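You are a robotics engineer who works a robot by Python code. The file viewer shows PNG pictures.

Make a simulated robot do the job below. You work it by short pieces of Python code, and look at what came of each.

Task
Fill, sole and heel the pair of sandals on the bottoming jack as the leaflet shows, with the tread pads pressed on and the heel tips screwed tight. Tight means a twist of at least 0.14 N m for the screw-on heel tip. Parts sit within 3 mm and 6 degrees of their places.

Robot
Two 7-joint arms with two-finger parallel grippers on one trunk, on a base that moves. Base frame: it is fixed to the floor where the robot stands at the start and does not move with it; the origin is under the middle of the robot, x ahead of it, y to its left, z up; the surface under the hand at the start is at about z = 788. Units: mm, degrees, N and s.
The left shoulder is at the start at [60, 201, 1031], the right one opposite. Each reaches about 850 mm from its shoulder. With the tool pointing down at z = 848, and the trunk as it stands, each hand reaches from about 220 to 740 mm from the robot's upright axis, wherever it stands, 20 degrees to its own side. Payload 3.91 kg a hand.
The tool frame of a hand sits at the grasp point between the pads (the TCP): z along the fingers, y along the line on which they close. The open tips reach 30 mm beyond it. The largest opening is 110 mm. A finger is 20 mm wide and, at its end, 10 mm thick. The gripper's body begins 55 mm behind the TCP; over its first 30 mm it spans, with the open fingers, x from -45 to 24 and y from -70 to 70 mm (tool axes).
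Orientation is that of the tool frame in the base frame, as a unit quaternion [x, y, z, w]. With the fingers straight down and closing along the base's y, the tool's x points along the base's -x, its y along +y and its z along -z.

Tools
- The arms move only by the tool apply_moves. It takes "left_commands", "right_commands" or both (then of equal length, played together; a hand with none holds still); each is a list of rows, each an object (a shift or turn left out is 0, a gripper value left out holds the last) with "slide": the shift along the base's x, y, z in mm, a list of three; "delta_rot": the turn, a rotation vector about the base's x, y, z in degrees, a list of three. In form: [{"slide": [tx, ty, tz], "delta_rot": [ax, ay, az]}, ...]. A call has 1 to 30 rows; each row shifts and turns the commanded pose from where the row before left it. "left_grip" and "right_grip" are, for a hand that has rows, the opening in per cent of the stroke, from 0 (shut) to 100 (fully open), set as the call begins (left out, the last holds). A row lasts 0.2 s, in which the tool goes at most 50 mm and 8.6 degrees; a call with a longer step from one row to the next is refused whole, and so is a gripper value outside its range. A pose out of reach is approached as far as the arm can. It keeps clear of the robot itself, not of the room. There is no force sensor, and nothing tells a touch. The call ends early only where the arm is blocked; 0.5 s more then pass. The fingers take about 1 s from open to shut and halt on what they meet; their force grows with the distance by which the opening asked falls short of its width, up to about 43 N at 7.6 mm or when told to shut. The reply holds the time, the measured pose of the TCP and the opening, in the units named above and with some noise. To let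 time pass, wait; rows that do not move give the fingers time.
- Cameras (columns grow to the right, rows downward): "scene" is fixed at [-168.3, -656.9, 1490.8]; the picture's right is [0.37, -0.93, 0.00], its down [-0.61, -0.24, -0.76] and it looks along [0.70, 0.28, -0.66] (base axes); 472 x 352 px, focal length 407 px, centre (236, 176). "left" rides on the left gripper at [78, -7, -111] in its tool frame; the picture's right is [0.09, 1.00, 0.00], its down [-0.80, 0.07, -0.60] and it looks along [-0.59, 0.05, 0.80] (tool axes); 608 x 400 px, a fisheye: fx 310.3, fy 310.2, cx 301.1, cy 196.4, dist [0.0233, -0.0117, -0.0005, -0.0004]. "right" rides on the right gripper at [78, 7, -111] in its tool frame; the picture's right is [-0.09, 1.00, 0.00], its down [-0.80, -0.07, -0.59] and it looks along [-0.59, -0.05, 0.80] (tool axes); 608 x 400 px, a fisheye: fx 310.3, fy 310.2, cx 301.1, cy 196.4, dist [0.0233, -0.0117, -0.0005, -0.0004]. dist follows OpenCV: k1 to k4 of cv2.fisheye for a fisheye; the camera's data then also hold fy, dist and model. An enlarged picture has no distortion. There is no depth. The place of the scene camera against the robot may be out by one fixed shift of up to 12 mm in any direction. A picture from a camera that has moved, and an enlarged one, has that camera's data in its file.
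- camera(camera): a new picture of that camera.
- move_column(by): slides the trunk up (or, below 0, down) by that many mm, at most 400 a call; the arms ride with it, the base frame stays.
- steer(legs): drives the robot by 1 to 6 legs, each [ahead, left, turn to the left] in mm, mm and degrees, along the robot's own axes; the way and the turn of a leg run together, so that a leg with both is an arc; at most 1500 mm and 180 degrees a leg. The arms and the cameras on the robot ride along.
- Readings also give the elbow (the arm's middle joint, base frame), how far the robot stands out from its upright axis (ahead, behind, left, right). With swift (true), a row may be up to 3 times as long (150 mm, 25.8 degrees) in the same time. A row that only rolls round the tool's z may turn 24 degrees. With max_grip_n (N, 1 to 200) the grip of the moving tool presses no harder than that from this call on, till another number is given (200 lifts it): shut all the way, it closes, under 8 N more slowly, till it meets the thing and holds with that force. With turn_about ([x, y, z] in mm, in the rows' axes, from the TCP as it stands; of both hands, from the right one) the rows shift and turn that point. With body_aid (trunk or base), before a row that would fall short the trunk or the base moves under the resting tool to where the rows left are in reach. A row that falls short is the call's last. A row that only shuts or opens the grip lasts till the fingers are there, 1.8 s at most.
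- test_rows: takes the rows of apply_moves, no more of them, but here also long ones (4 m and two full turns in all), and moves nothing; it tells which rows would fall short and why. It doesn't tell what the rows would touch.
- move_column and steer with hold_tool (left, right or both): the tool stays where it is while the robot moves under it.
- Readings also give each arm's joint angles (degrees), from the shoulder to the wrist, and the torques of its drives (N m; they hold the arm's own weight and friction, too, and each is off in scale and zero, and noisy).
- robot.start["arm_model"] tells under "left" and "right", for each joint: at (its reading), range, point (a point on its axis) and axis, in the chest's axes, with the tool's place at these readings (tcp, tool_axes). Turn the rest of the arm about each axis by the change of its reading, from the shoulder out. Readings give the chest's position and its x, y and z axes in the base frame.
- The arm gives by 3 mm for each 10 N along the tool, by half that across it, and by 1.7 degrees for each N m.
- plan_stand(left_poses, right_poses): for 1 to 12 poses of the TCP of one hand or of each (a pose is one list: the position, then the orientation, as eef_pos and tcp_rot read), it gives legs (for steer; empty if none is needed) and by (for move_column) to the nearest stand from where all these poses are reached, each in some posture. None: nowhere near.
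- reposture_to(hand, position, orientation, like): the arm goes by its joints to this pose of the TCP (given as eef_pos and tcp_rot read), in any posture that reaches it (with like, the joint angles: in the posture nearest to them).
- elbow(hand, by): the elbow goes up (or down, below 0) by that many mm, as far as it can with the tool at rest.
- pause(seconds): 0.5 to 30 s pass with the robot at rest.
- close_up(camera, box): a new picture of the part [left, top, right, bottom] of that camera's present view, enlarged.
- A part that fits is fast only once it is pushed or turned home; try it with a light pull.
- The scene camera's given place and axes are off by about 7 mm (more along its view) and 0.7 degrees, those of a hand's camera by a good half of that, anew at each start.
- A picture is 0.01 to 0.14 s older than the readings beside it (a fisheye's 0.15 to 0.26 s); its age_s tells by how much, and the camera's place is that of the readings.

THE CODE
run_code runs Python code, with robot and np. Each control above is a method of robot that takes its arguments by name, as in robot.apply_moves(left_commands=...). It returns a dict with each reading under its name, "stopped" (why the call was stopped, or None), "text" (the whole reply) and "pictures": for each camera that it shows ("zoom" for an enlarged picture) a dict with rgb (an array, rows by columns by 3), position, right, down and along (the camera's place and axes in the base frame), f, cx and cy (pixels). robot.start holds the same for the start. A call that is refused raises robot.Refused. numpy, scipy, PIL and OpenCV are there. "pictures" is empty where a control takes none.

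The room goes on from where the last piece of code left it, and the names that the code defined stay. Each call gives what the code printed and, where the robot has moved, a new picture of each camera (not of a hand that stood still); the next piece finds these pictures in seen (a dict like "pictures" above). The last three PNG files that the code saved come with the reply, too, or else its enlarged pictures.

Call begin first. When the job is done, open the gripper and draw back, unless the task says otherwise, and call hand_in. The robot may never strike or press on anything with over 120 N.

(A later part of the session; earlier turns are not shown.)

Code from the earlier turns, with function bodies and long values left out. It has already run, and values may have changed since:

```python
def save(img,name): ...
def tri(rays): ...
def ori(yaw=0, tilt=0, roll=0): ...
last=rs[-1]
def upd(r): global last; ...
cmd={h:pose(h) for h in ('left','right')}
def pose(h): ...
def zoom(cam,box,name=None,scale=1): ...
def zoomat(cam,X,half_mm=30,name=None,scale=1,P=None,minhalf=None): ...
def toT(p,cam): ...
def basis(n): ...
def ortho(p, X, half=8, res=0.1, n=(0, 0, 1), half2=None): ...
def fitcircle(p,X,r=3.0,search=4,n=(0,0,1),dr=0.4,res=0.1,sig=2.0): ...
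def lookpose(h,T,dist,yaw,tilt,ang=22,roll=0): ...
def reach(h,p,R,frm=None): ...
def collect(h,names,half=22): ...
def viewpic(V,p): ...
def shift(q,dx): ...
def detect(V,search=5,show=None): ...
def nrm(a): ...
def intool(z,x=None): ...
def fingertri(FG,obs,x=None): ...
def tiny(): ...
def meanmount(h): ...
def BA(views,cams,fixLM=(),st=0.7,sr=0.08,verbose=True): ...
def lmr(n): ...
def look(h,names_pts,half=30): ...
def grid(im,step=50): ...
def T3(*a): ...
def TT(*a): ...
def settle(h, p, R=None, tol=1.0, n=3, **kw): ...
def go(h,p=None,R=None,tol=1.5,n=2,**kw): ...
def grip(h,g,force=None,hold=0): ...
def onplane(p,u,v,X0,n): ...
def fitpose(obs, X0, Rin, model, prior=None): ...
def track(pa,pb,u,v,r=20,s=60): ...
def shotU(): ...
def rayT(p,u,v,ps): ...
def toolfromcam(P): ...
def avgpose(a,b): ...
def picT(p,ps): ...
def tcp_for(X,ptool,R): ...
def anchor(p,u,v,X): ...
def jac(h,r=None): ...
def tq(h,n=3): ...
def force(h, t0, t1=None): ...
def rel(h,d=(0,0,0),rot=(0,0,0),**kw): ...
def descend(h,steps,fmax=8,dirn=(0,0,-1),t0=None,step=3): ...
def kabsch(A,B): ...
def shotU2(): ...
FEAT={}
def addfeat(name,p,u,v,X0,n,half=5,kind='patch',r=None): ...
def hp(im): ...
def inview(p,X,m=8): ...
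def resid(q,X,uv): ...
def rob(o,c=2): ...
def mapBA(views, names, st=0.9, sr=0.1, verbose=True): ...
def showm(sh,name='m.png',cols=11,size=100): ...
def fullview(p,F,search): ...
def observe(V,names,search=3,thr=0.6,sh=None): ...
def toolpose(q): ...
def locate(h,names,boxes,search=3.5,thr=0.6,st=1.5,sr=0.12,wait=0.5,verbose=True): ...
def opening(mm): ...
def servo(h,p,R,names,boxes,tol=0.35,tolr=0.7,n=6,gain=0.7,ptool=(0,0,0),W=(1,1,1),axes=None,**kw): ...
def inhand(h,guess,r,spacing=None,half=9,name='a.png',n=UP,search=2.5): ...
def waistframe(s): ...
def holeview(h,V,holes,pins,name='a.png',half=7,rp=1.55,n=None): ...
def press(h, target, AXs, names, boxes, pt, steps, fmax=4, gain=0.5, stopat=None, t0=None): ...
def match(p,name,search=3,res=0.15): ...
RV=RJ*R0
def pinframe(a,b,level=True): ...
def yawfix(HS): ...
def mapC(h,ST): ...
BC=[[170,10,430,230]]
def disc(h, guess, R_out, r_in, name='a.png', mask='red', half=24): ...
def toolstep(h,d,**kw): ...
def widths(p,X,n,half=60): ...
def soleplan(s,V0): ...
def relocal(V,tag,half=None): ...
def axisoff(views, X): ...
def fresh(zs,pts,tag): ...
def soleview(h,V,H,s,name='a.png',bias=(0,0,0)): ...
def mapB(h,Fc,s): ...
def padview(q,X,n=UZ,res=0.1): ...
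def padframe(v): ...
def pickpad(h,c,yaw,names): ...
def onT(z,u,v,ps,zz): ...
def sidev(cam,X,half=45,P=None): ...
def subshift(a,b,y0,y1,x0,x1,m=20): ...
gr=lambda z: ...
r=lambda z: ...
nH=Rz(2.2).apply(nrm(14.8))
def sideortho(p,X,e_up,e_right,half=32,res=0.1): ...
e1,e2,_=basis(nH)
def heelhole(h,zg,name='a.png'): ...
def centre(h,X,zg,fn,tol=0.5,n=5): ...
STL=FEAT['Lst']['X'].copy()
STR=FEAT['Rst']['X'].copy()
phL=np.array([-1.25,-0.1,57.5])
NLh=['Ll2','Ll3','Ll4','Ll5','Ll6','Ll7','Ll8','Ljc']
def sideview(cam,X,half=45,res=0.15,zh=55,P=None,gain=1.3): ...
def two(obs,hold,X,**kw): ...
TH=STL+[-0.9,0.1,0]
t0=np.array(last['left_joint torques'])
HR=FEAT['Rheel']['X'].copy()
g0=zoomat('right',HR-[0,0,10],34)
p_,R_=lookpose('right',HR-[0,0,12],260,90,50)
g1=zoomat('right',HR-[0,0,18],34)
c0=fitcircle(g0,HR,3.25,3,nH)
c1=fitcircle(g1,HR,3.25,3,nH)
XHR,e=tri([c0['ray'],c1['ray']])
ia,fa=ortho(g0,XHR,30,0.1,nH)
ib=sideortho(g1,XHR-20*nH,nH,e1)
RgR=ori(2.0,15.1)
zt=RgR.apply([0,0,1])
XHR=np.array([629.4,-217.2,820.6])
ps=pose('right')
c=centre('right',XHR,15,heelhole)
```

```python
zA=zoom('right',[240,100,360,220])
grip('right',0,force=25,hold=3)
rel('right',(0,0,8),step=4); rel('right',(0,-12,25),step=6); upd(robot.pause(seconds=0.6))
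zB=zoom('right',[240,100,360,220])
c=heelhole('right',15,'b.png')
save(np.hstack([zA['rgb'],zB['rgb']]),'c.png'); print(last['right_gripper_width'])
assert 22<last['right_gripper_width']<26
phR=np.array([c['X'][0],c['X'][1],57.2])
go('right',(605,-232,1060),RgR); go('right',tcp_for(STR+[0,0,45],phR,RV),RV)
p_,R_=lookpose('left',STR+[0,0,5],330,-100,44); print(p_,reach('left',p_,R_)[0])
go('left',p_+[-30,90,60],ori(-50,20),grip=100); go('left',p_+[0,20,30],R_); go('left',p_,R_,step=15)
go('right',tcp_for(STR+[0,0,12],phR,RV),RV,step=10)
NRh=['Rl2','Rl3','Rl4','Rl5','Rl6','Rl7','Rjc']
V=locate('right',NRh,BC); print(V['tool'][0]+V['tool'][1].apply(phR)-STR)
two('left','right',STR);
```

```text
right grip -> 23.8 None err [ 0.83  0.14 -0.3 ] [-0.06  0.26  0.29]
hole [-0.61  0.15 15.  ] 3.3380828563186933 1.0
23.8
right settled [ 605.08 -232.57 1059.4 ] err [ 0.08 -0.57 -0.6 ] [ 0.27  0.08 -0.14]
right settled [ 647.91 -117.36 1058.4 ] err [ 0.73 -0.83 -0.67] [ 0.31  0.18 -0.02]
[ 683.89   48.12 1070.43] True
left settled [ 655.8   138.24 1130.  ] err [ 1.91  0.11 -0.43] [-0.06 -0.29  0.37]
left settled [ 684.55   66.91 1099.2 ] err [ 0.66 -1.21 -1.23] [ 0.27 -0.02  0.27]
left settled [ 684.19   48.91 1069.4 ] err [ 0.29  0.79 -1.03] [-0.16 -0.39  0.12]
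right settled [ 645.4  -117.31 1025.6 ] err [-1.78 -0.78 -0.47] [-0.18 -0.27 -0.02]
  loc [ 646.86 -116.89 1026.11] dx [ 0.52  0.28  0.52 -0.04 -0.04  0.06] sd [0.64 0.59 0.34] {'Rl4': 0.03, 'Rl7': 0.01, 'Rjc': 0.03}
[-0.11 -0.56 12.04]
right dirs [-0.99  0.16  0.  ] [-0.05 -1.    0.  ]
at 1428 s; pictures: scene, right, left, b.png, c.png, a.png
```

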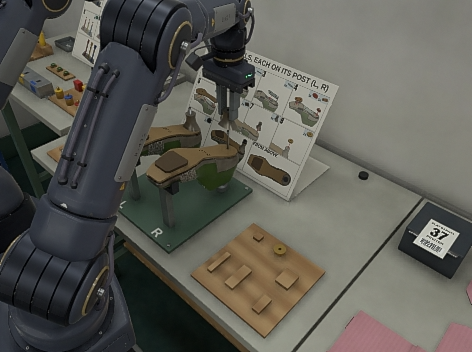

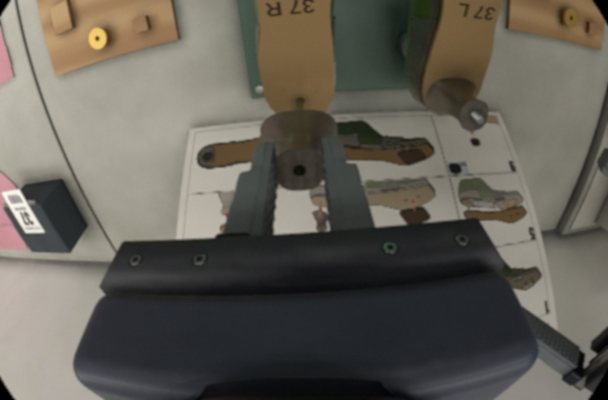

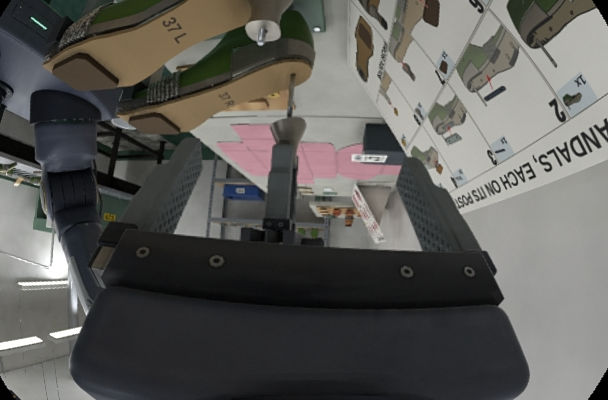

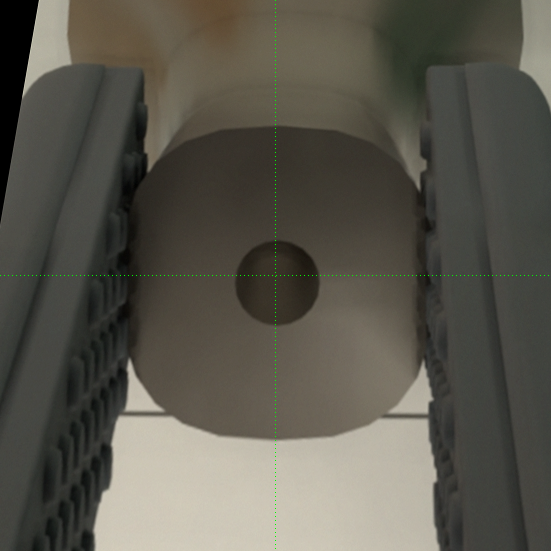

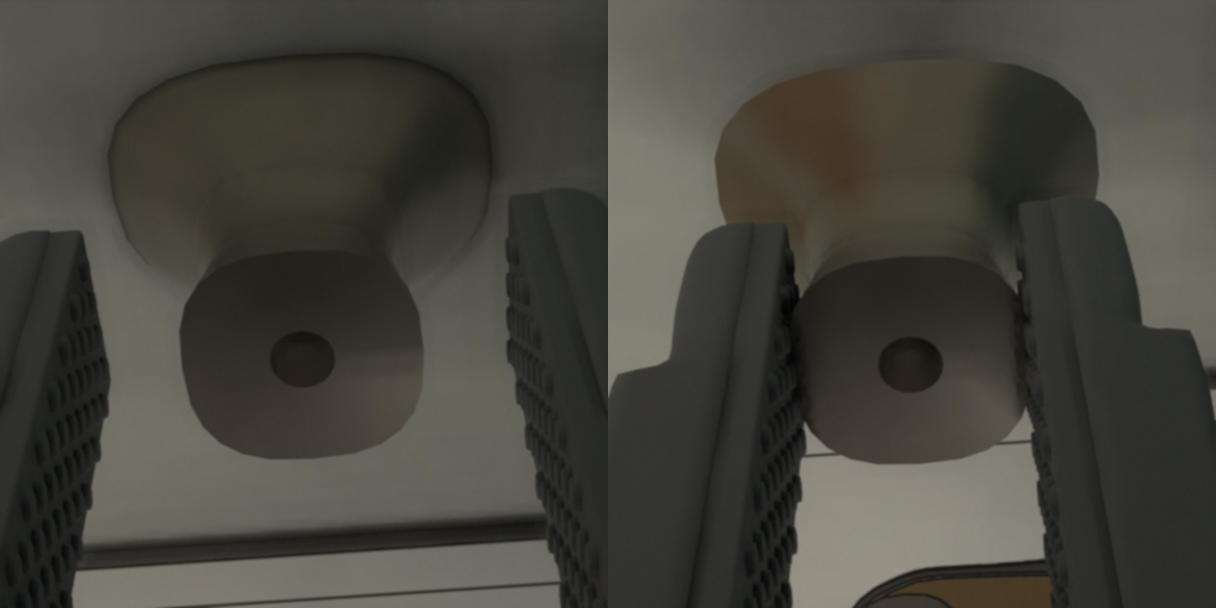

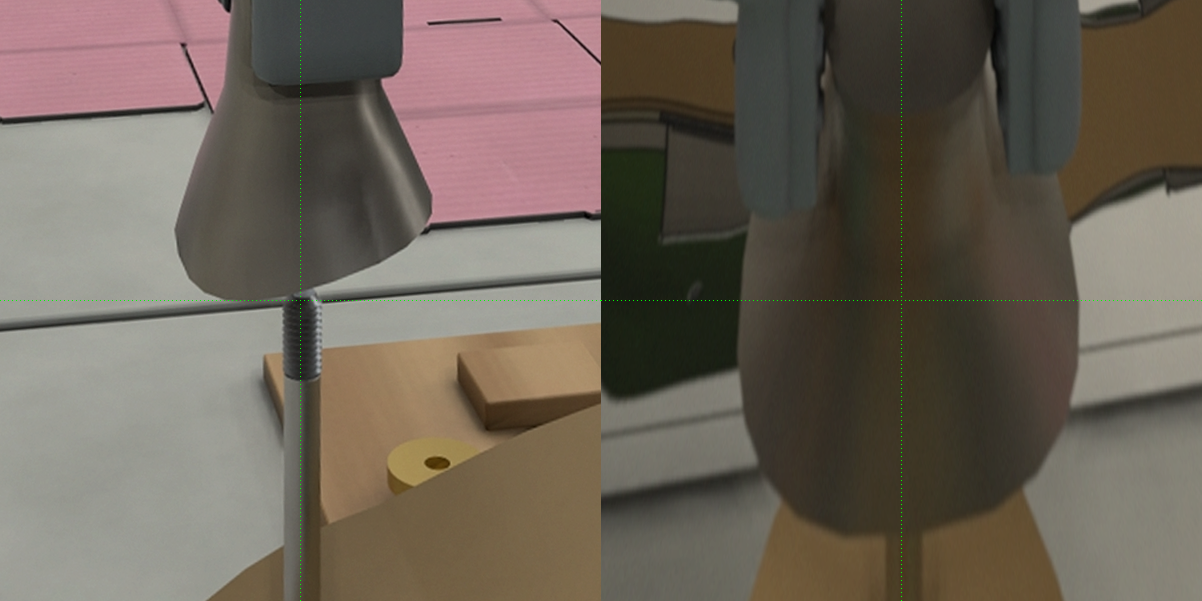

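```python
TH=STR+[0.1,0.1,0]
rel('right',(0.2,0.6,-9),step=3)
V=servo('right',TH+[0,0,3],RV,NRh,BC,ptool=phR,tol=0.4,W=(1,1,0.4)); print(V['e'])
two('left','right',STR);
```

```text
servo 0 e [-0.59  0.67 -0.76] er [0.22 0.15 0.1 ] n 3 res 0.02
  servo 1 e [-0.59 -0.58  0.97] er [0.19 0.19 0.09] n 3 res 0.01
  servo 2 e [ 0.43 -0.29 -0.23] er [0.19 0.18 0.1 ] n 3 res 0.04
  servo 3 e [ 0.01  0.1  -0.35] er [0.19 0.18 0.09] n 3 res 0.03
{'Rl4': 0.02, 'Rl7': 0.01, 'Rjc': 0.03}
right dirs [-0.99  0.16  0.  ] [-0.05 -1.    0.  ]
at 1432 s; pictures: scene, right, a.png
```

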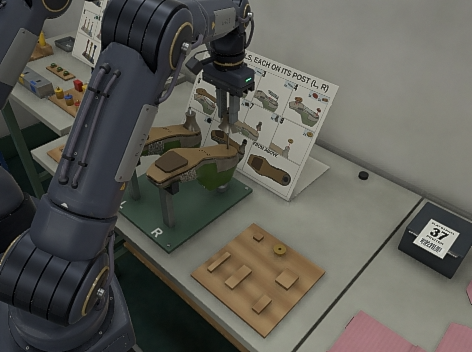

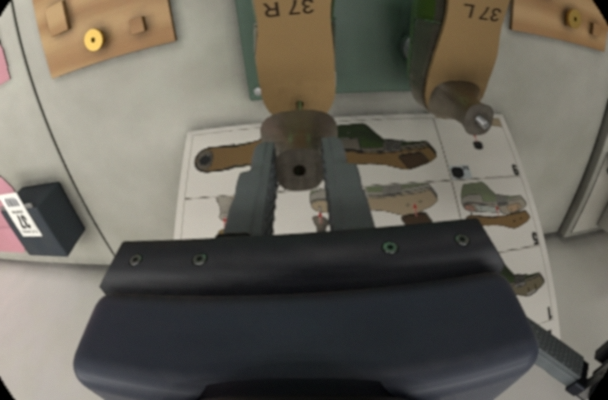

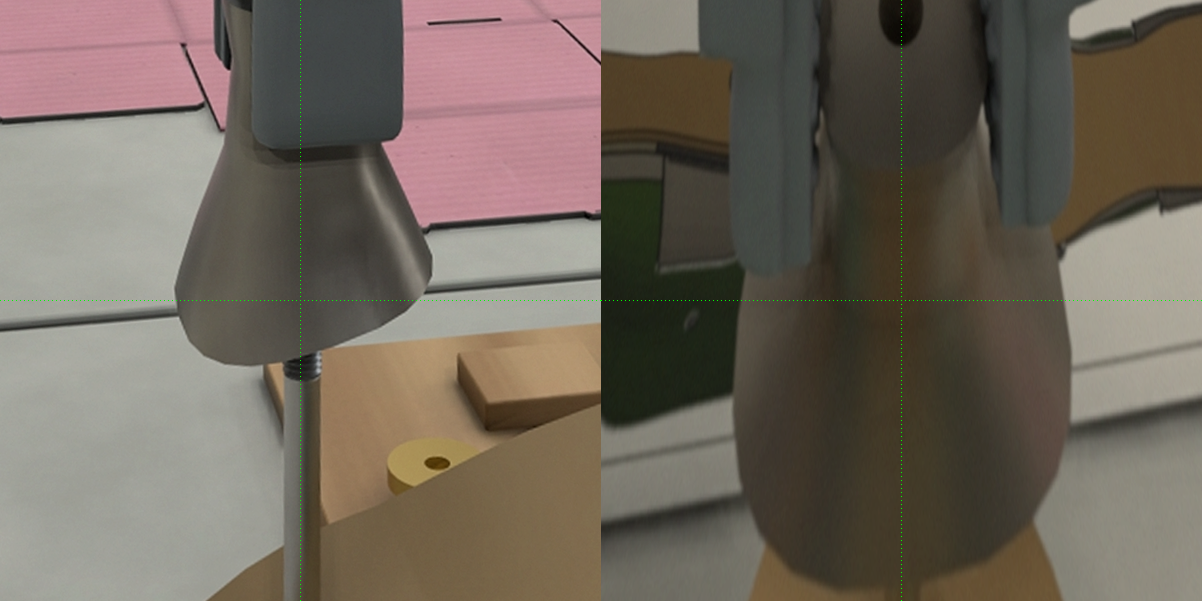

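```python
t0=np.array(last['right_joint torques'])
V=press('right',TH,np.eye(3),NRh,BC,phR,[1.5,1.5,1.5,2,2,3,4,4,4,4,4,4,4,4,4,3,2,1.5,1,1,1,1,1,1,1],fmax=3,t0=t0,gain=0.3)
two('left','right',STR+[0,0,-25]);
```

```text
step 1.5 at [ 0.69 -0.79  1.77] F [ 0.02 -0.04 -0.1 ] n 3 res 0.02
  step 1.5 at [-0.35  0.4  -0.32] F [ 0.    0.08 -0.14] n 3 res 0.03
  step 1.5 at [-0.13  0.52 -2.03] F [ 0.06 -0.02 -0.14] n 3 res 0.03
  step 2 at [-0.18 -0.62 -3.67] F [-0.05  0.55 -0.2 ] n 4 res 0.09
  step 2 at [-0.15 -0.59 -5.25] F [-0.01  0.4   0.02] n 4 res 0.03
  step 3 at [ 0.45  0.25 -8.33] F [-1.5   0.1  -0.17] n 4 res 0.06
  step 4 at [  0.32   0.19 -11.84] F [ 0.18  0.04 -0.08] n 4 res 0.05
  step 4 at [ -0.08   0.45 -16.06] F [ 0.09 -0.01 -0.22] n 4 res 0.05
  step 4 at [ -0.36   0.61 -19.21] F [-0.01 -0.35 -0.3 ] n 4 res 0.05
  step 4 at [ -0.34  -0.66 -23.57] F [ 0.03  0.09 -0.12] n 4 res 0.05
  step 4 at [  0.07  -0.59 -28.96] F [ 0.22  0.04 -0.37] n 4 res 0.04
  step 4 at [  0.49  -0.04 -32.07] F [-0.9   0.22 -0.22] n 4 res 0.04
  step 4 at [  0.39  -0.15 -36.4 ] F [-0.69  0.04 -0.21] n 4 res 0.04
  step 4 at [ -0.38   0.11 -39.68] F [ 0.93  0.14 -0.14] n 4 res 0.12
  step 4 at [ -0.51   0.15 -43.77] F [ 0.04  0.03 -0.15] n 4 res 0.19
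  step 3 at [ -0.09  -0.08 -45.65] F [ 0.12  0.04 -0.04] n 4 res 0.21
  step 2 at [ -0.12  -0.01 -48.34] F [ 0.16 -0.   -0.2 ] n 4 res 0.35
  step 1.5 at [  0.18  -0.36 -49.13] F [ 0.16 -0.   -0.02] n 4 res 0.29
  step 1 at [ -0.07   0.26 -50.25] F [ 0.16 -0.01 -0.02] n 4 res 0.39
  step 1 at [  0.32   0.29 -52.31] F [-0.83  0.4  -0.59] n 4 res 0.21
  step 1 at [  0.16   0.14 -53.55] F [ 0.16 -0.04  0.02] n 3 res 0.07
  step 1 at [  0.1    0.29 -53.64] F [ 0.17 -0.02  0.06] n 4 res 0.13
  step 1 at [  0.17   0.24 -53.74] F [-0.34  0.65  1.81] n 4 res 0.21
  step 1 at [  0.29   0.12 -53.75] F [ 0.46 -0.39  3.94] n 3 res 0.07
right dirs [-0.99  0.16  0.  ] [-0.06 -1.    0.  ]
at 1460 s; pictures: scene, right, a.png
```

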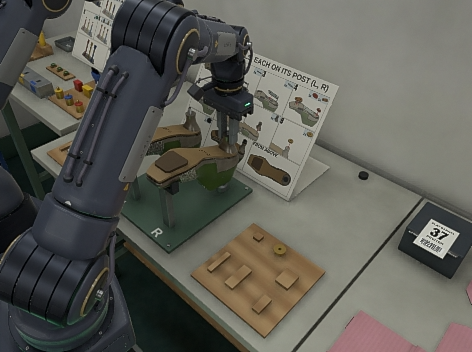

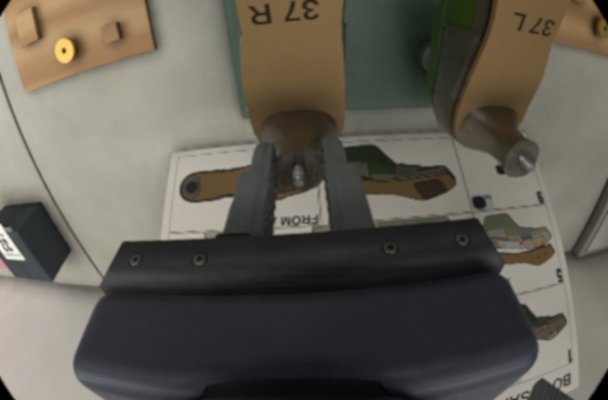

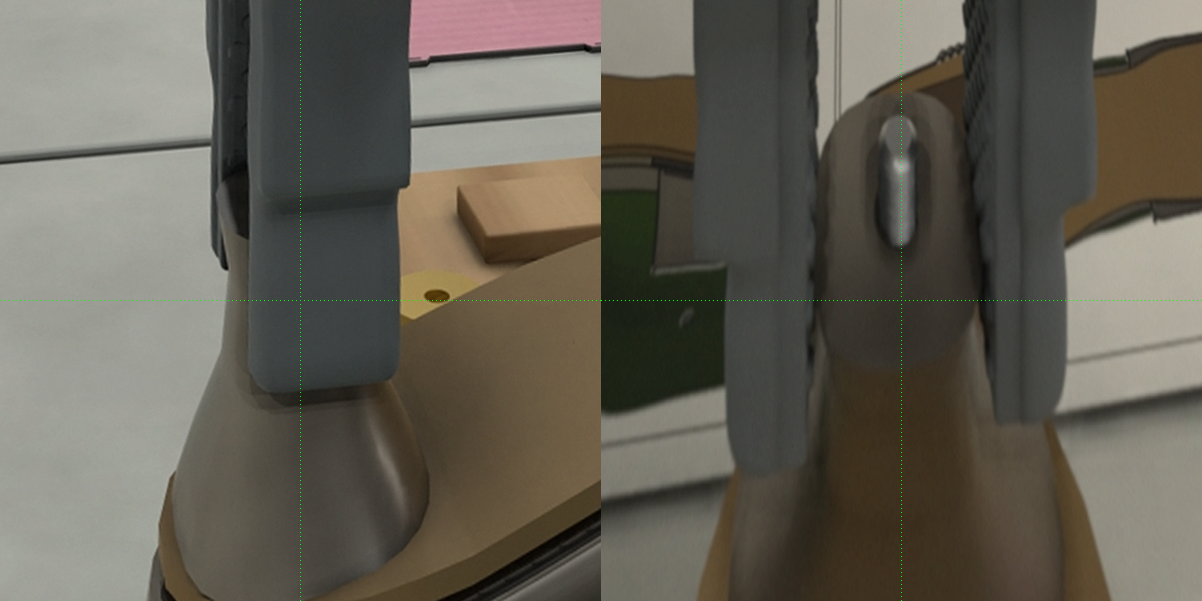

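```python
rel('right',(0,0,1),step=2)
grip('right',opening(45),hold=2)
rel('right',(0,0,55),step=6); upd(robot.pause(seconds=0.6))
two('left','right',STR+[0,0,-25]);
V=locate('right',NRh,BC)
zt_=zoomat('right',STR,12); q=shift(zt_,V['dx']); c=fitcircle(q,STR,1.65,2,(0,0,1),dr=0.2,res=0.05); print(c['X'],c['r'],c['q']); save(c['vis'],'b.png')
```

```text
right grip -> 44.6 None err [0.07 1.24 1.94] [-0.22 -0.05 -0.13]
right dirs [-0.99  0.16  0.  ] [-0.06 -1.    0.  ]
  loc [ 646.69 -116.39 1013.8 ] dx [-0.05 -0.08  0.6  -0.13 -0.05 -0.01] sd [0.48 0.34 0.22] {'Rl2': 0.06, 'Rl3': 0.07, 'Rl4': 0.03, 'Rl5': 0.02, 'Rl6': 0.01, 'Rl7': 0.05, 'Rjc': 0.01}
[ 648.29 -116.44  956.87] 1.849459948140146 0.2916666666666667
at 1466 s; pictures: scene, right, a.png, b.png
```

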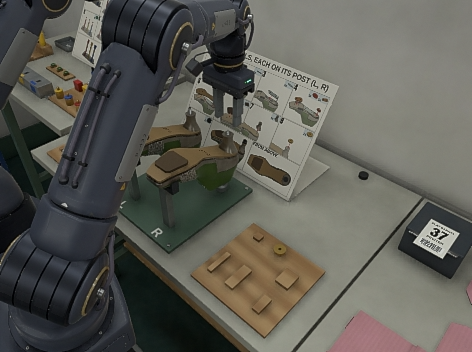

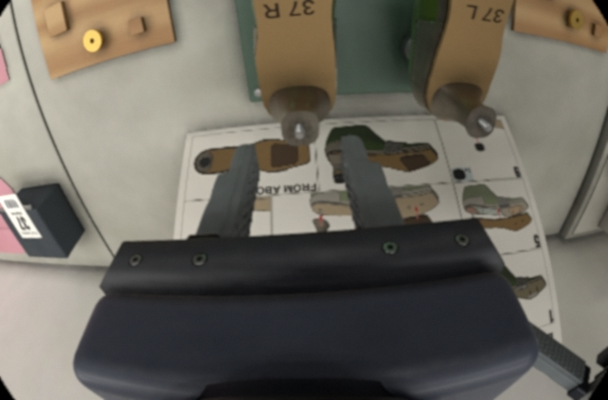

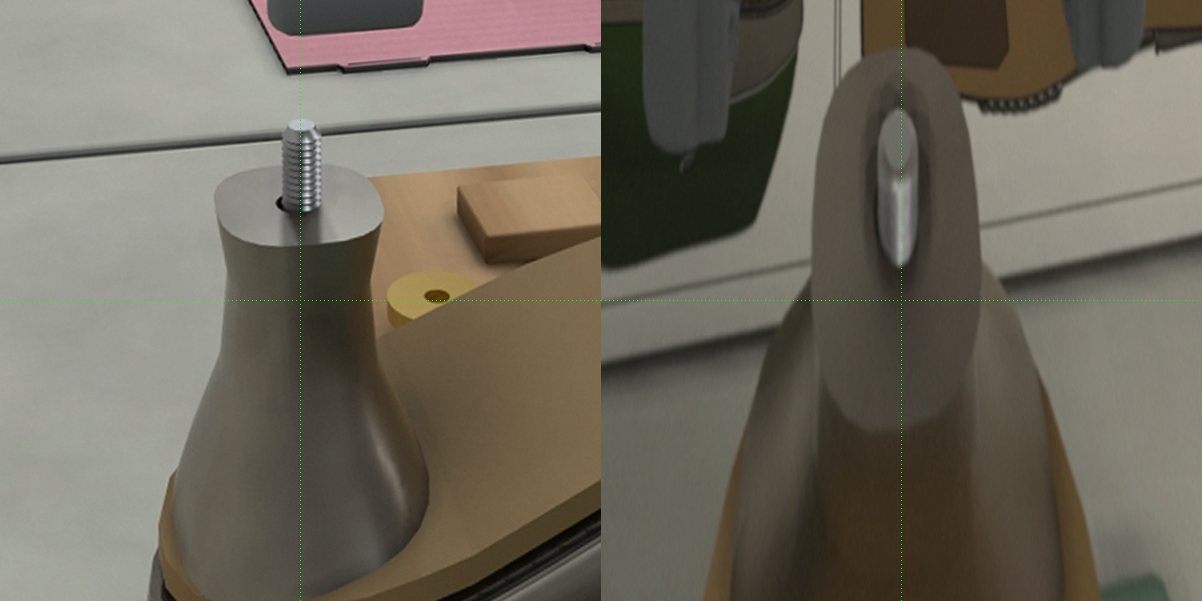

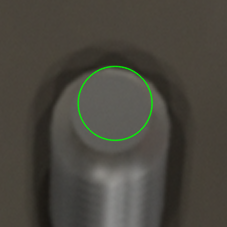

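```python
YR=FEAT['Ryel']['X'].copy(); YL=FEAT['Lyel']['X'].copy(); print(YR,YL)
go('right',(630,-130,1070),RV); go('right',(570,-353,1030),RV); go('right',YR+[0,0,60],RV,grip=opening(42))
upd(robot.pause(seconds=0.6)); ps=pose('right'); print(ps[1].inv().apply(YR-ps[0])); c=heelhole('right',ps[1].inv().apply(YR-ps[0])[2],'b.png')
assert np.abs(c['X'][:2]).max()<3
toolstep('right',[0.8*c['X'][0],0.8*c['X'][1],20]); rel('right',(0,0,-13.5),step=4)
c=centre('right',YR,26,heelhole)
```

```text
[ 570.5  -353.57  800.5 ] [546.68 246.82 802.21]
right settled [ 630.18 -128.67 1068.8 ] err [ 0.18  1.33 -1.2 ] [-0.22 -0.05 -0.13]
right settled [ 569.16 -353.26 1029.7 ] err [-0.84 -0.26 -0.3 ] [ 0.18  0.27 -0.02]
right settled [ 569.64 -354.15  861.2 ] err [-0.86 -0.58  0.7 ] [-0.14  0.09 -0.02]
[-0.99  0.72 60.7 ]
hole [-0.84  0.33 60.7 ] 3.4407457852596988 0.9791666666666666
hole [-1.02  0.25 28.1 ] 3.4602241303962473 1.0
hole [ 0.5   0.17 24.8 ] 3.4380345224995916 1.0
hole [ 0.46  0.19 24.9 ] 3.439061363867919 1.0
hole [-0.2  -0.63 27.  ] 3.4469961898338917 1.0
hole [-0.11  0.3  27.41] 3.4490995565555593 1.0
at 1480 s; pictures: scene, right, b.png, a.png
```

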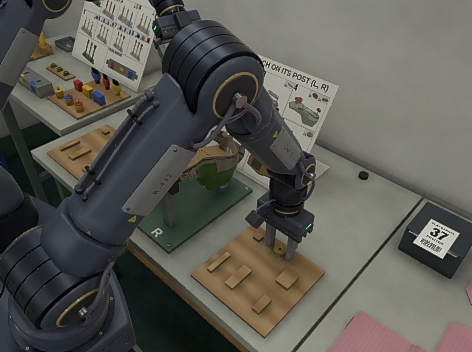

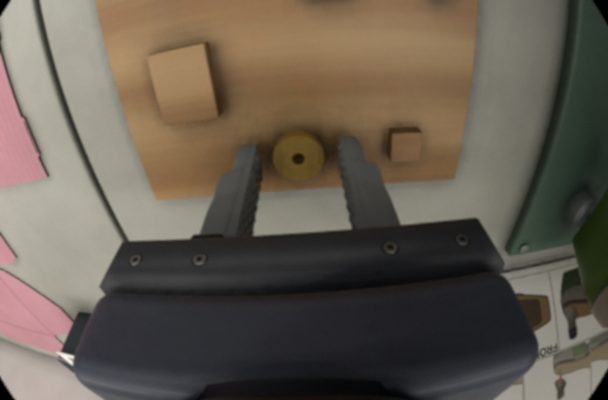

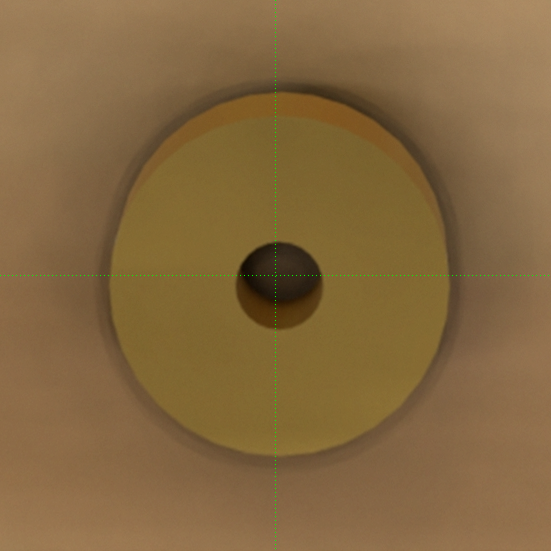

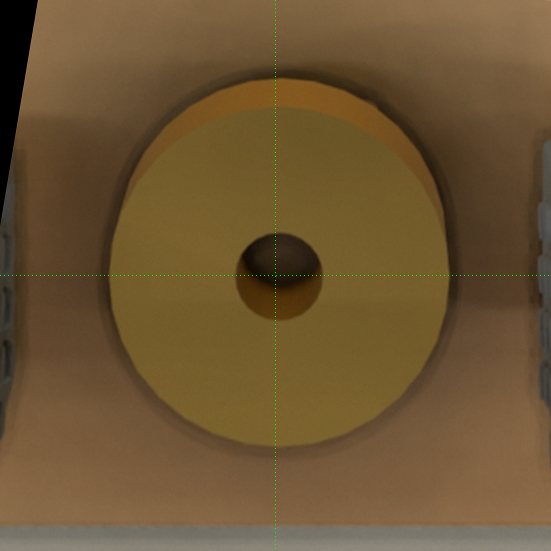

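```python
upd(robot.pause(seconds=0.5)); ps=pose('right'); zz=ps[1].inv().apply(YR-ps[0])[2]; c=heelhole('right',zz,'b.png')
assert 24.3<zz<27 and np.abs(c['X'][:2]).max()<1.2
grip('right',0,force=20,hold=3); rel('right',(0,0,25),step=5); upd(robot.pause(seconds=0.6))
c=heelhole('right',zz); pwR=c['X'].copy()
```

```text
hole [ 0.9  -0.76 24.71] 3.424954783790317 1.0
right grip -> 25.9 None err [-0.23  0.3   0.36] [-0.2  -0.16 -0.02]
hole [ 0.79  0.12 24.71] 3.4627101577624275 0.875
at 1485 s; pictures: scene, right, b.png, a.png
```

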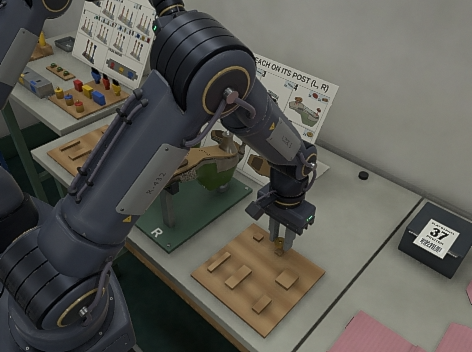

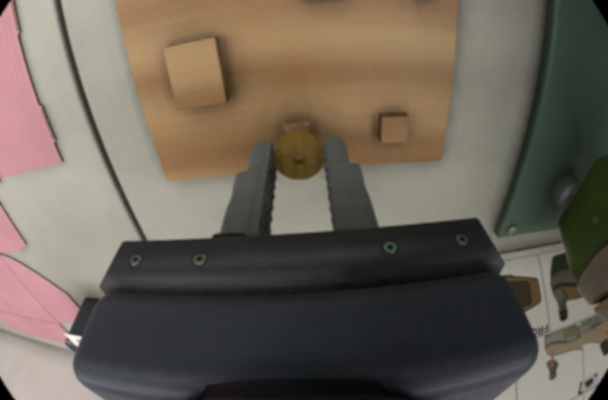

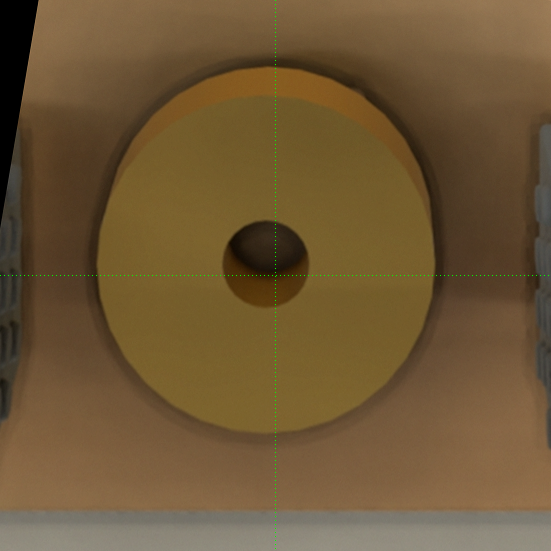

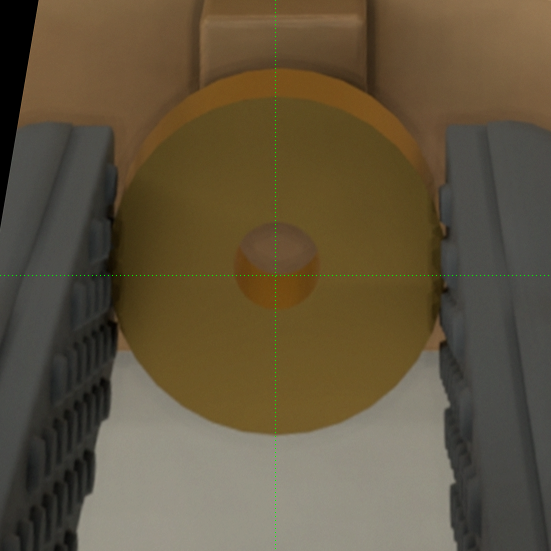

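```python
pwR=np.array([0.5,0.12,30.2])
go('right',(570,-353,1040),RV); go('right',tcp_for(STR+[0,0,45],pwR,RV),RV); go('right',tcp_for(STR+[0,0,8],pwR,RV),RV,step=10)
TH=STR+[0.2,0,0]
V=servo('right',TH+[0,0,7],RV,NRh,BC,ptool=pwR,tol=0.4,W=(1,1,0.4)); print(V['e'])
two('left','right',STR+[0,0,3],half=24,res=0.08,zh=30);
```

```text
right settled [ 570.22 -353.48 1040.5 ] err [ 0.22 -0.48  0.5 ] [-0.09 -0.14 -0.02]
right settled [ 649.36 -117.19 1031.6 ] err [ 1.07 -0.73 -0.47] [-0.22 -0.05  0.09]
right settled [ 648.79 -116.34  993.  ] err [ 0.5   0.12 -2.07] [-0.34 -0.07 -0.02]
  servo 0 e [-1.35  0.68  0.58] er [0.32 0.08 0.04] n 5 res 0.12
  servo 1 e [-0.15  1.18 -0.03] er [0.28 0.13 0.03] n 5 res 0.07
  servo 2 e [ 0.22  0.78 -0.21] er [0.28 0.12 0.01] n 5 res 0.17
  servo 3 e [ 0.46 -1.12 -0.36] er [0.28 0.1  0.01] n 5 res 0.25
  servo 4 e [0.51 0.02 0.58] er [0.33 0.05 0.04] n 5 res 0.28
  servo 5 e [ 0.49 -0.06  0.61] er [0.33 0.04 0.03] n 5 res 0.33
  servo 6 e [-0.57 -0.48  0.49] er [0.36 0.04 0.03] n 5 res 0.33
{'Rl3': 0.33, 'Rl4': 0.02, 'Rl5': 0.01, 'Rl7': 0.06, 'Rjc': 0.05}
right dirs [-0.99  0.16  0.  ] [-0.06 -1.    0.  ]
at 1499 s; pictures: scene, right, a.png
```

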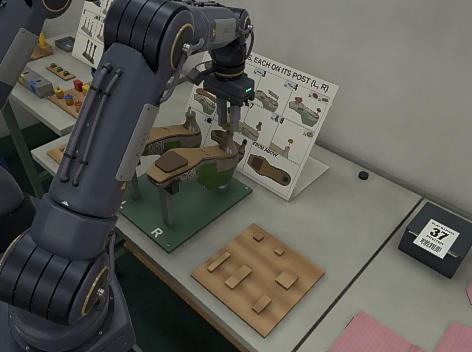

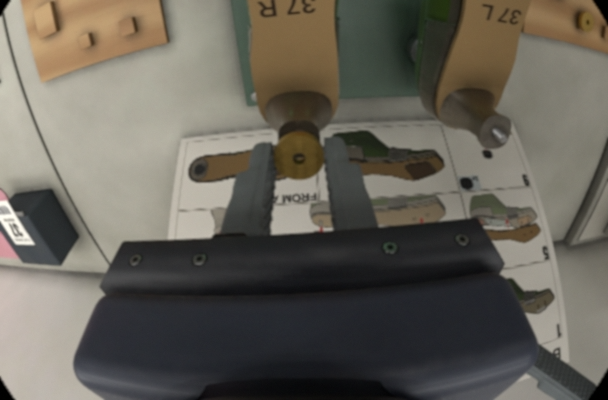

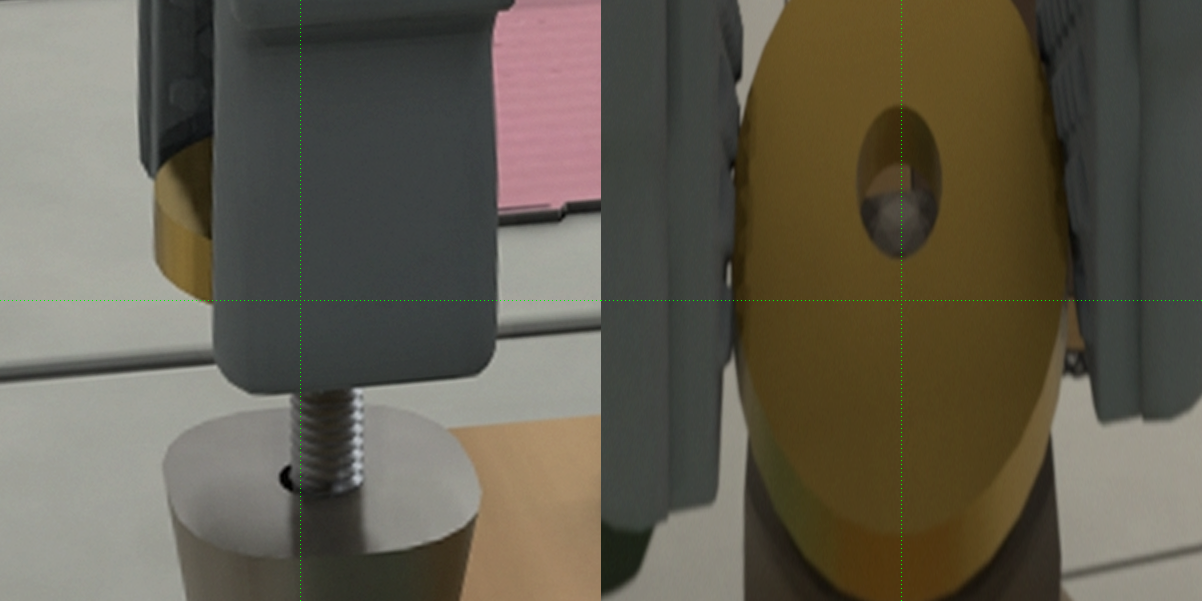

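```python
NRw=['Rl2','Rl4','Rl5','Rl6','Rl7','Rjc']
t0=np.array(last['right_joint torques'])
V=press('right',TH,np.eye(3),NRw,BC,pwR,[2,2,1.5,1,1,1,1.5,2,2,1.5,1,1,1,1,1,1,1,1],fmax=2.5,t0=t0,gain=0.3)
two('left','right',STR+[0,0,-5],half=24,res=0.08,zh=30);
```

```text
step 2 at [0.71 1.03 5.48] F [ 0.19  0.11 -0.03] n 4 res 0.05
  step 2 at [0.97 0.67 3.05] F [ 0.02  0.01 -0.04] n 4 res 0.04
  step 1.5 at [1.3  0.31 2.31] F [-0.04 -0.09  0.09] n 4 res 0.03
  step 1 at [0.48 0.   1.46] F [-0.04 -0.04  0.13] n 4 res 0.05
  step 1 at [-0.73 -0.37 -0.39] F [-0.05 -0.02  0.13] n 4 res 0.03
  step 1 at [ 0.44 -0.03 -1.1 ] F [0.04 0.   0.04] n 4 res 0.05
  step 1.5 at [-0.14 -0.21 -2.42] F [-0.02 -0.04  0.21] n 4 res 0.04
  step 2 at [-0.5   0.09 -4.26] F [-0.06 -0.04  0.15] n 4 res 0.06
  step 2 at [ 0.18  0.77 -5.87] F [-0.04 -0.38  0.09] n 4 res 0.05
  step 1.5 at [ 0.61  0.52 -7.74] F [ 0.01 -0.04  0.13] n 4 res 0.06
  step 1 at [-0.7   0.06 -8.45] F [-0.   -0.04  0.31] n 4 res 0.07
  step 1 at [-0.84  0.4  -9.23] F [ 0.66 -0.32  0.58] n 4 res 0.05
  step 1 at [ -0.39   0.07 -11.1 ] F [-0.   -0.04  0.22] n 4 res 0.06
  step 1 at [ -0.55   0.42 -11.74] F [ 0.16 -0.15  0.5 ] n 4 res 0.11
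  step 1 at [ -0.45   0.32 -11.92] F [-0.71  0.05  3.27] n 4 res 0.08
right dirs [-0.99  0.16  0.  ] [-0.07 -1.    0.  ]
at 1515 s; pictures: scene, right, a.png
```

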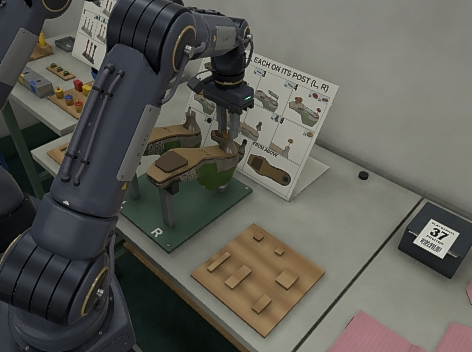

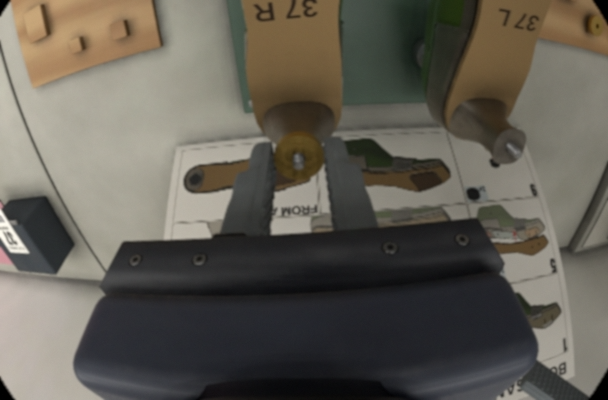

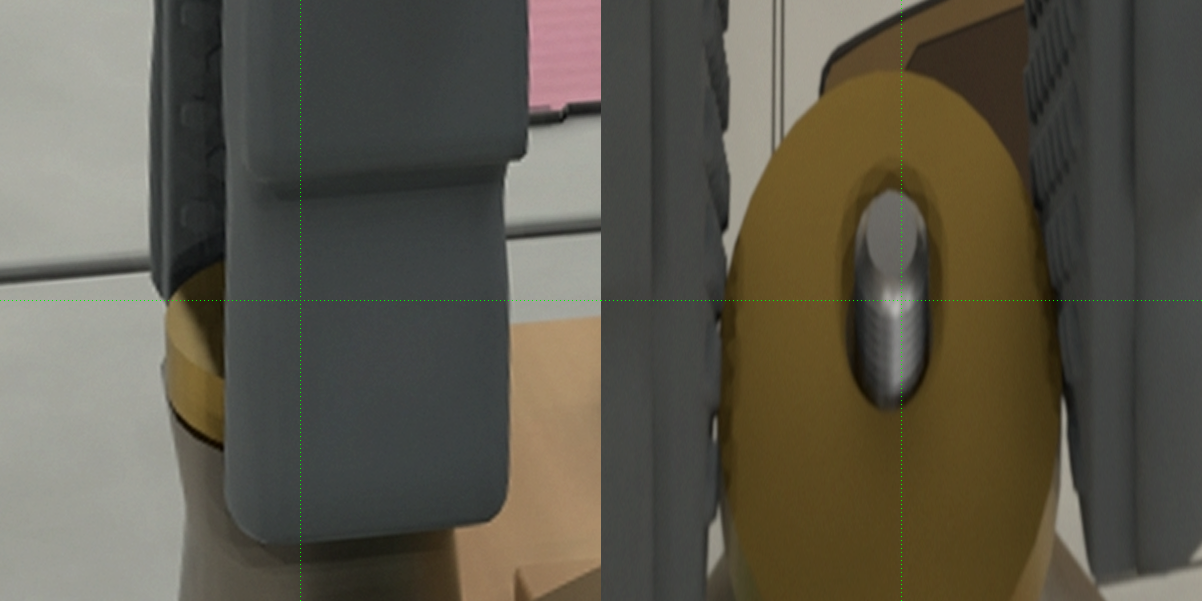

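```python
rel('right',(0,0,0.7),step=2)
grip('right',opening(45),hold=2)
rel('right',(0,0,40),step=6); upd(robot.pause(seconds=0.6))
two('left','right',STR+[0,0,-5],half=24,res=0.08,zh=30);
```

```text
right grip -> 44.9 None err [ 0.64  1.27 -1.08] [-0.22 -0.05 -0.02]
right dirs [-0.99  0.16  0.  ] [-0.04 -1.    0.  ]
at 1519 s; pictures: scene, right, a.png
```

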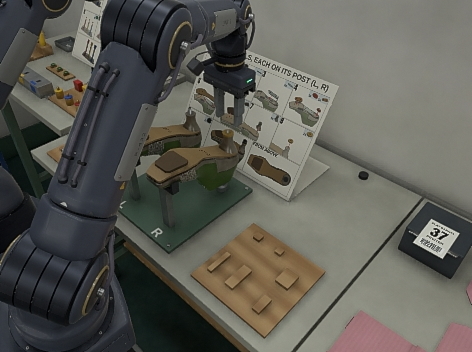

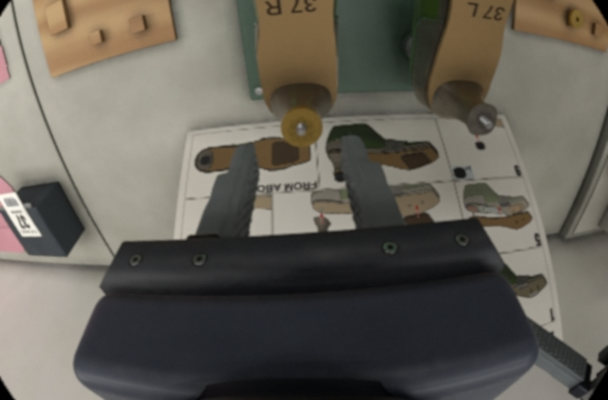

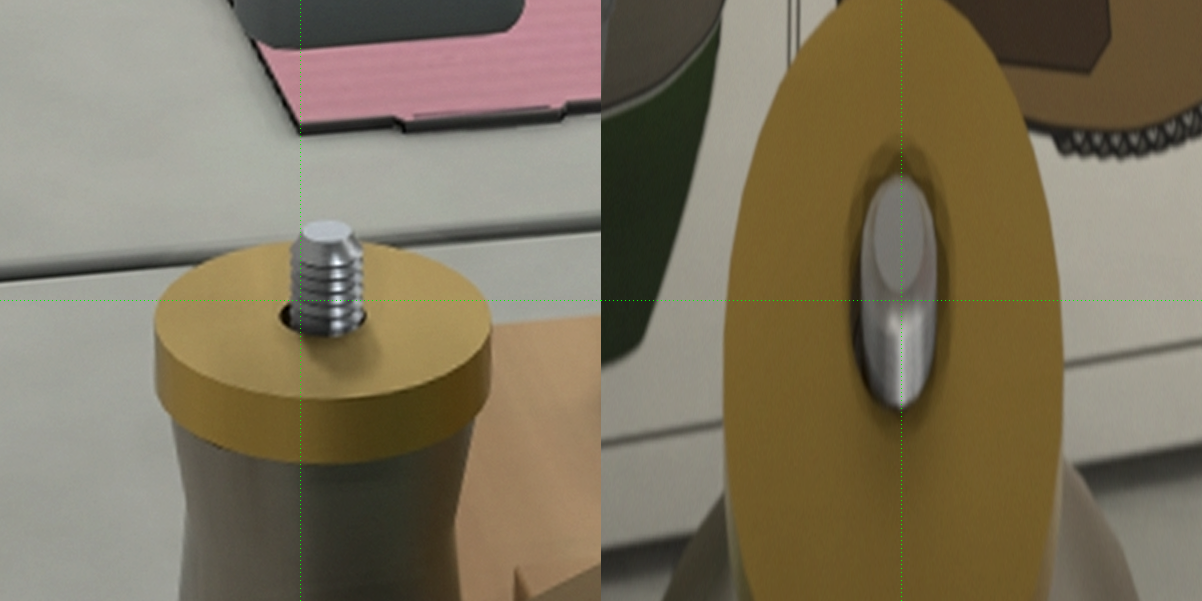

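```python
go('right',(630,-140,1090),RV); go('right',(560,-300,1100),RV,grip=100)
go('left',cmd['left'][0]+[-30,90,60],ori(-50,20)); go('left',(547,247,1030),RV,grip=opening(42)); go('left',YL+[0,0,60],RV)
upd(robot.pause(seconds=0.6)); ps=pose('left'); print(ps[1].inv().apply(YL-ps[0])); c=heelhole('left',ps[1].inv().apply(YL-ps[0])[2],'b.png')
assert np.abs(c['X'][:2]).max()<3
toolstep('left',[0.8*c['X'][0],0.8*c['X'][1],20]); rel('left',(0,0,-13.5),step=4)
def centre(h,X,zg,fn,tol=0.6,n=6,tz=1.0):
    for i in range(n):
        upd(robot.pause(seconds=0.5)); ps=pose(h); zz=ps[1].inv().apply(X-ps[0])[2]; c=fn(h,zz); e=c['X']-[0,0,zg]
        c['ok']=np.abs(e[:2]).max()<tol and abs(e[2])<tz
        if c['ok'] or i==n-1: return c
        rel(h,ps[1].apply(e*0.55),step=3)
c=centre('left',YL,25.7,heelhole); print(c['ok'])
```

```text
right settled [ 630.11 -140.05 1091.1 ] err [ 0.11 -0.05  1.1 ] [ 0.26  0.41 -0.02]
right settled [ 559.45 -300.05 1100.6 ] err [-0.55 -0.05  0.6 ] [-0.05  0.22  0.21]
left settled [ 653.75  137.18 1129.5 ] err [-0.14 -0.95 -0.93] [ 0.03 -0.1   0.1 ]
left settled [ 545.81  246.6  1029.6 ] err [-1.19 -0.4  -0.4 ] [ 0.16 -0.2   0.09]
left settled [546.17 247.83 862.6 ] err [-0.51  1.01  0.39] [-0.02  0.11  0.32]
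[-0.49 -1.04 60.49]
hole [-0.46 -0.28 60.49] 3.4469783563205585 1.0
hole [ 1.14 -2.86 26.89] 3.444825192411907 1.0
hole [ 0.95 -1.35 25.69] 3.4181041010427387 1.0
hole [ 0.19 -0.4  26.39] 3.460543201624948 1.0
True
at 1540 s; pictures: scene, right, left, b.png, a.png
```

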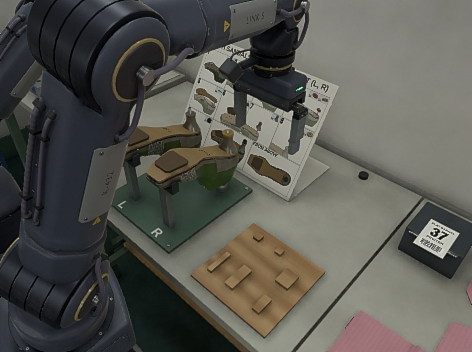

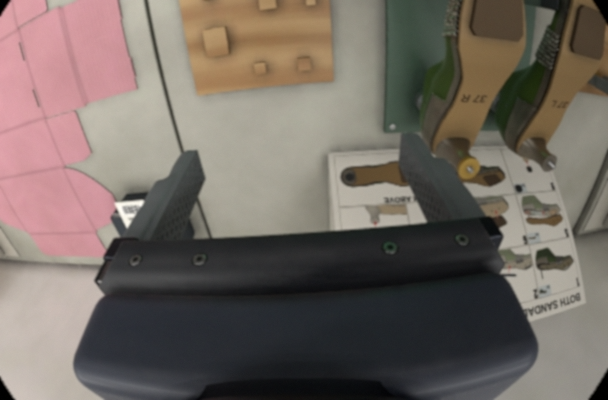

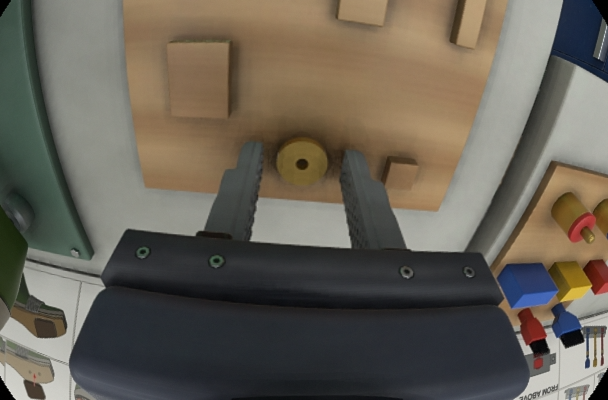

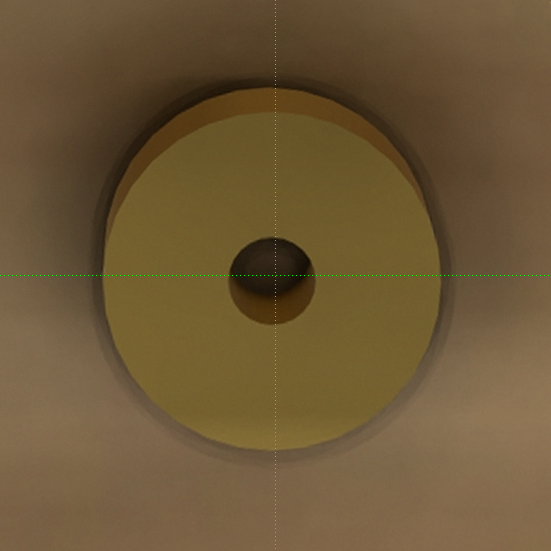

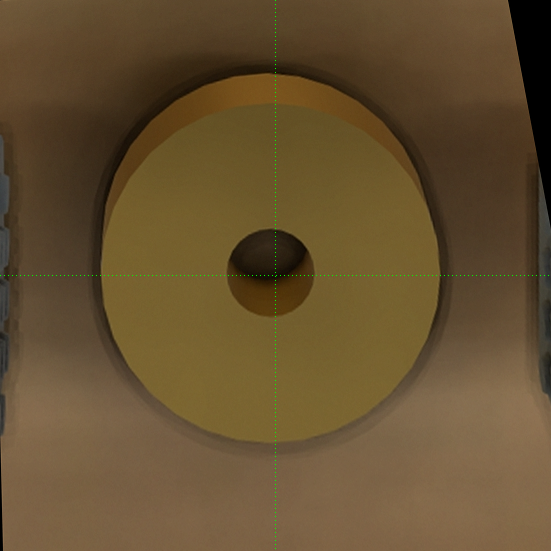

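```python
grip('left',0,force=20,hold=3); rel('left',(0,0,25),step=5); upd(robot.pause(seconds=0.6))
c=heelhole('left',25.8,'b.png'); pwL=c['X']+[0,0,5]
assert 24.5<last['left_gripper_width']<27.5 and np.abs(pwL[:2]).max()<2
go('left',(560,247,1040),RV); go('left',tcp_for(STL+[0,0,45],pwL,RV),RV)
p_,R_=lookpose('right',STL+[0,0,5],270,97,42)
go('right',p_+[-20,-80,70],ori(50,20)); go('right',p_+[0,-20,30],R_); go('right',p_,R_,step=15)
go('left',tcp_for(STL+[0,0,8],pwL,RV),RV,step=10)
TH=STL+[0,0,0]
V=servo('left',TH+[0,0,7],RV,NLh,BC,ptool=pwL,tol=0.5,W=(1,1,0.4)); print(V['e'])
two('right','left',STL+[0,0,3],half=24,res=0.08,zh=30);
```

```text
left grip -> 26.1 None err [1.42 2.24 0.83] [0.04 0.36 0.21]
hole [ 0.32 -0.19 25.8 ] 3.4714548149633617 0.7083333333333334
left settled [ 561.89  246.95 1039.6 ] err [ 1.89 -0.05 -0.4 ] [ 0.02 -0.11  0.09]
left settled [ 644.46   13.29 1032.2 ] err [ 0.69  0.05 -0.54] [0.   0.   0.21]
right settled [ 643.77 -176.6  1119.7 ] err [-0.1  -0.88 -0.3 ] [-0.16 -0.02 -0.14]
right settled [ 663.27 -116.32 1079.8 ] err [-0.6 -0.6 -0.2] [-0.07 -0.16  0.11]
right settled [ 662.69  -96.01 1049.  ] err [-1.18 -0.29 -1.  ] [0.33 0.32 0.08]
left settled [644.99  13.07 996.1 ] err [ 1.21 -0.16  0.36] [0.   0.   0.21]
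  servo 0 e [-0.93  1.01 -0.98] er [ 0.01  0.03 -0.19] n 6 res 0.03
  servo 1 e [0.4  0.76 0.78] er [ 0.02  0.13 -0.16] n 6 res 0.05
  servo 2 e [-0.05  0.55  0.59] er [ 0.03  0.13 -0.17] n 6 res 0.03
  servo 3 e [-0.24 -0.35  0.06] er [-0.03  0.11 -0.18] n 6 res 0.03
{'Ll2': 0.01, 'Ll3': 0.01, 'Ll4': 0.01, 'Ll7': 0.01, 'Ll8': 0.03, 'Ljc': 0.01}
right dirs [ 0.99  0.12 -0.  ] [ 0.15 -0.99  0.  ]
at 1562 s; pictures: scene, right, left, b.png, a.png
```

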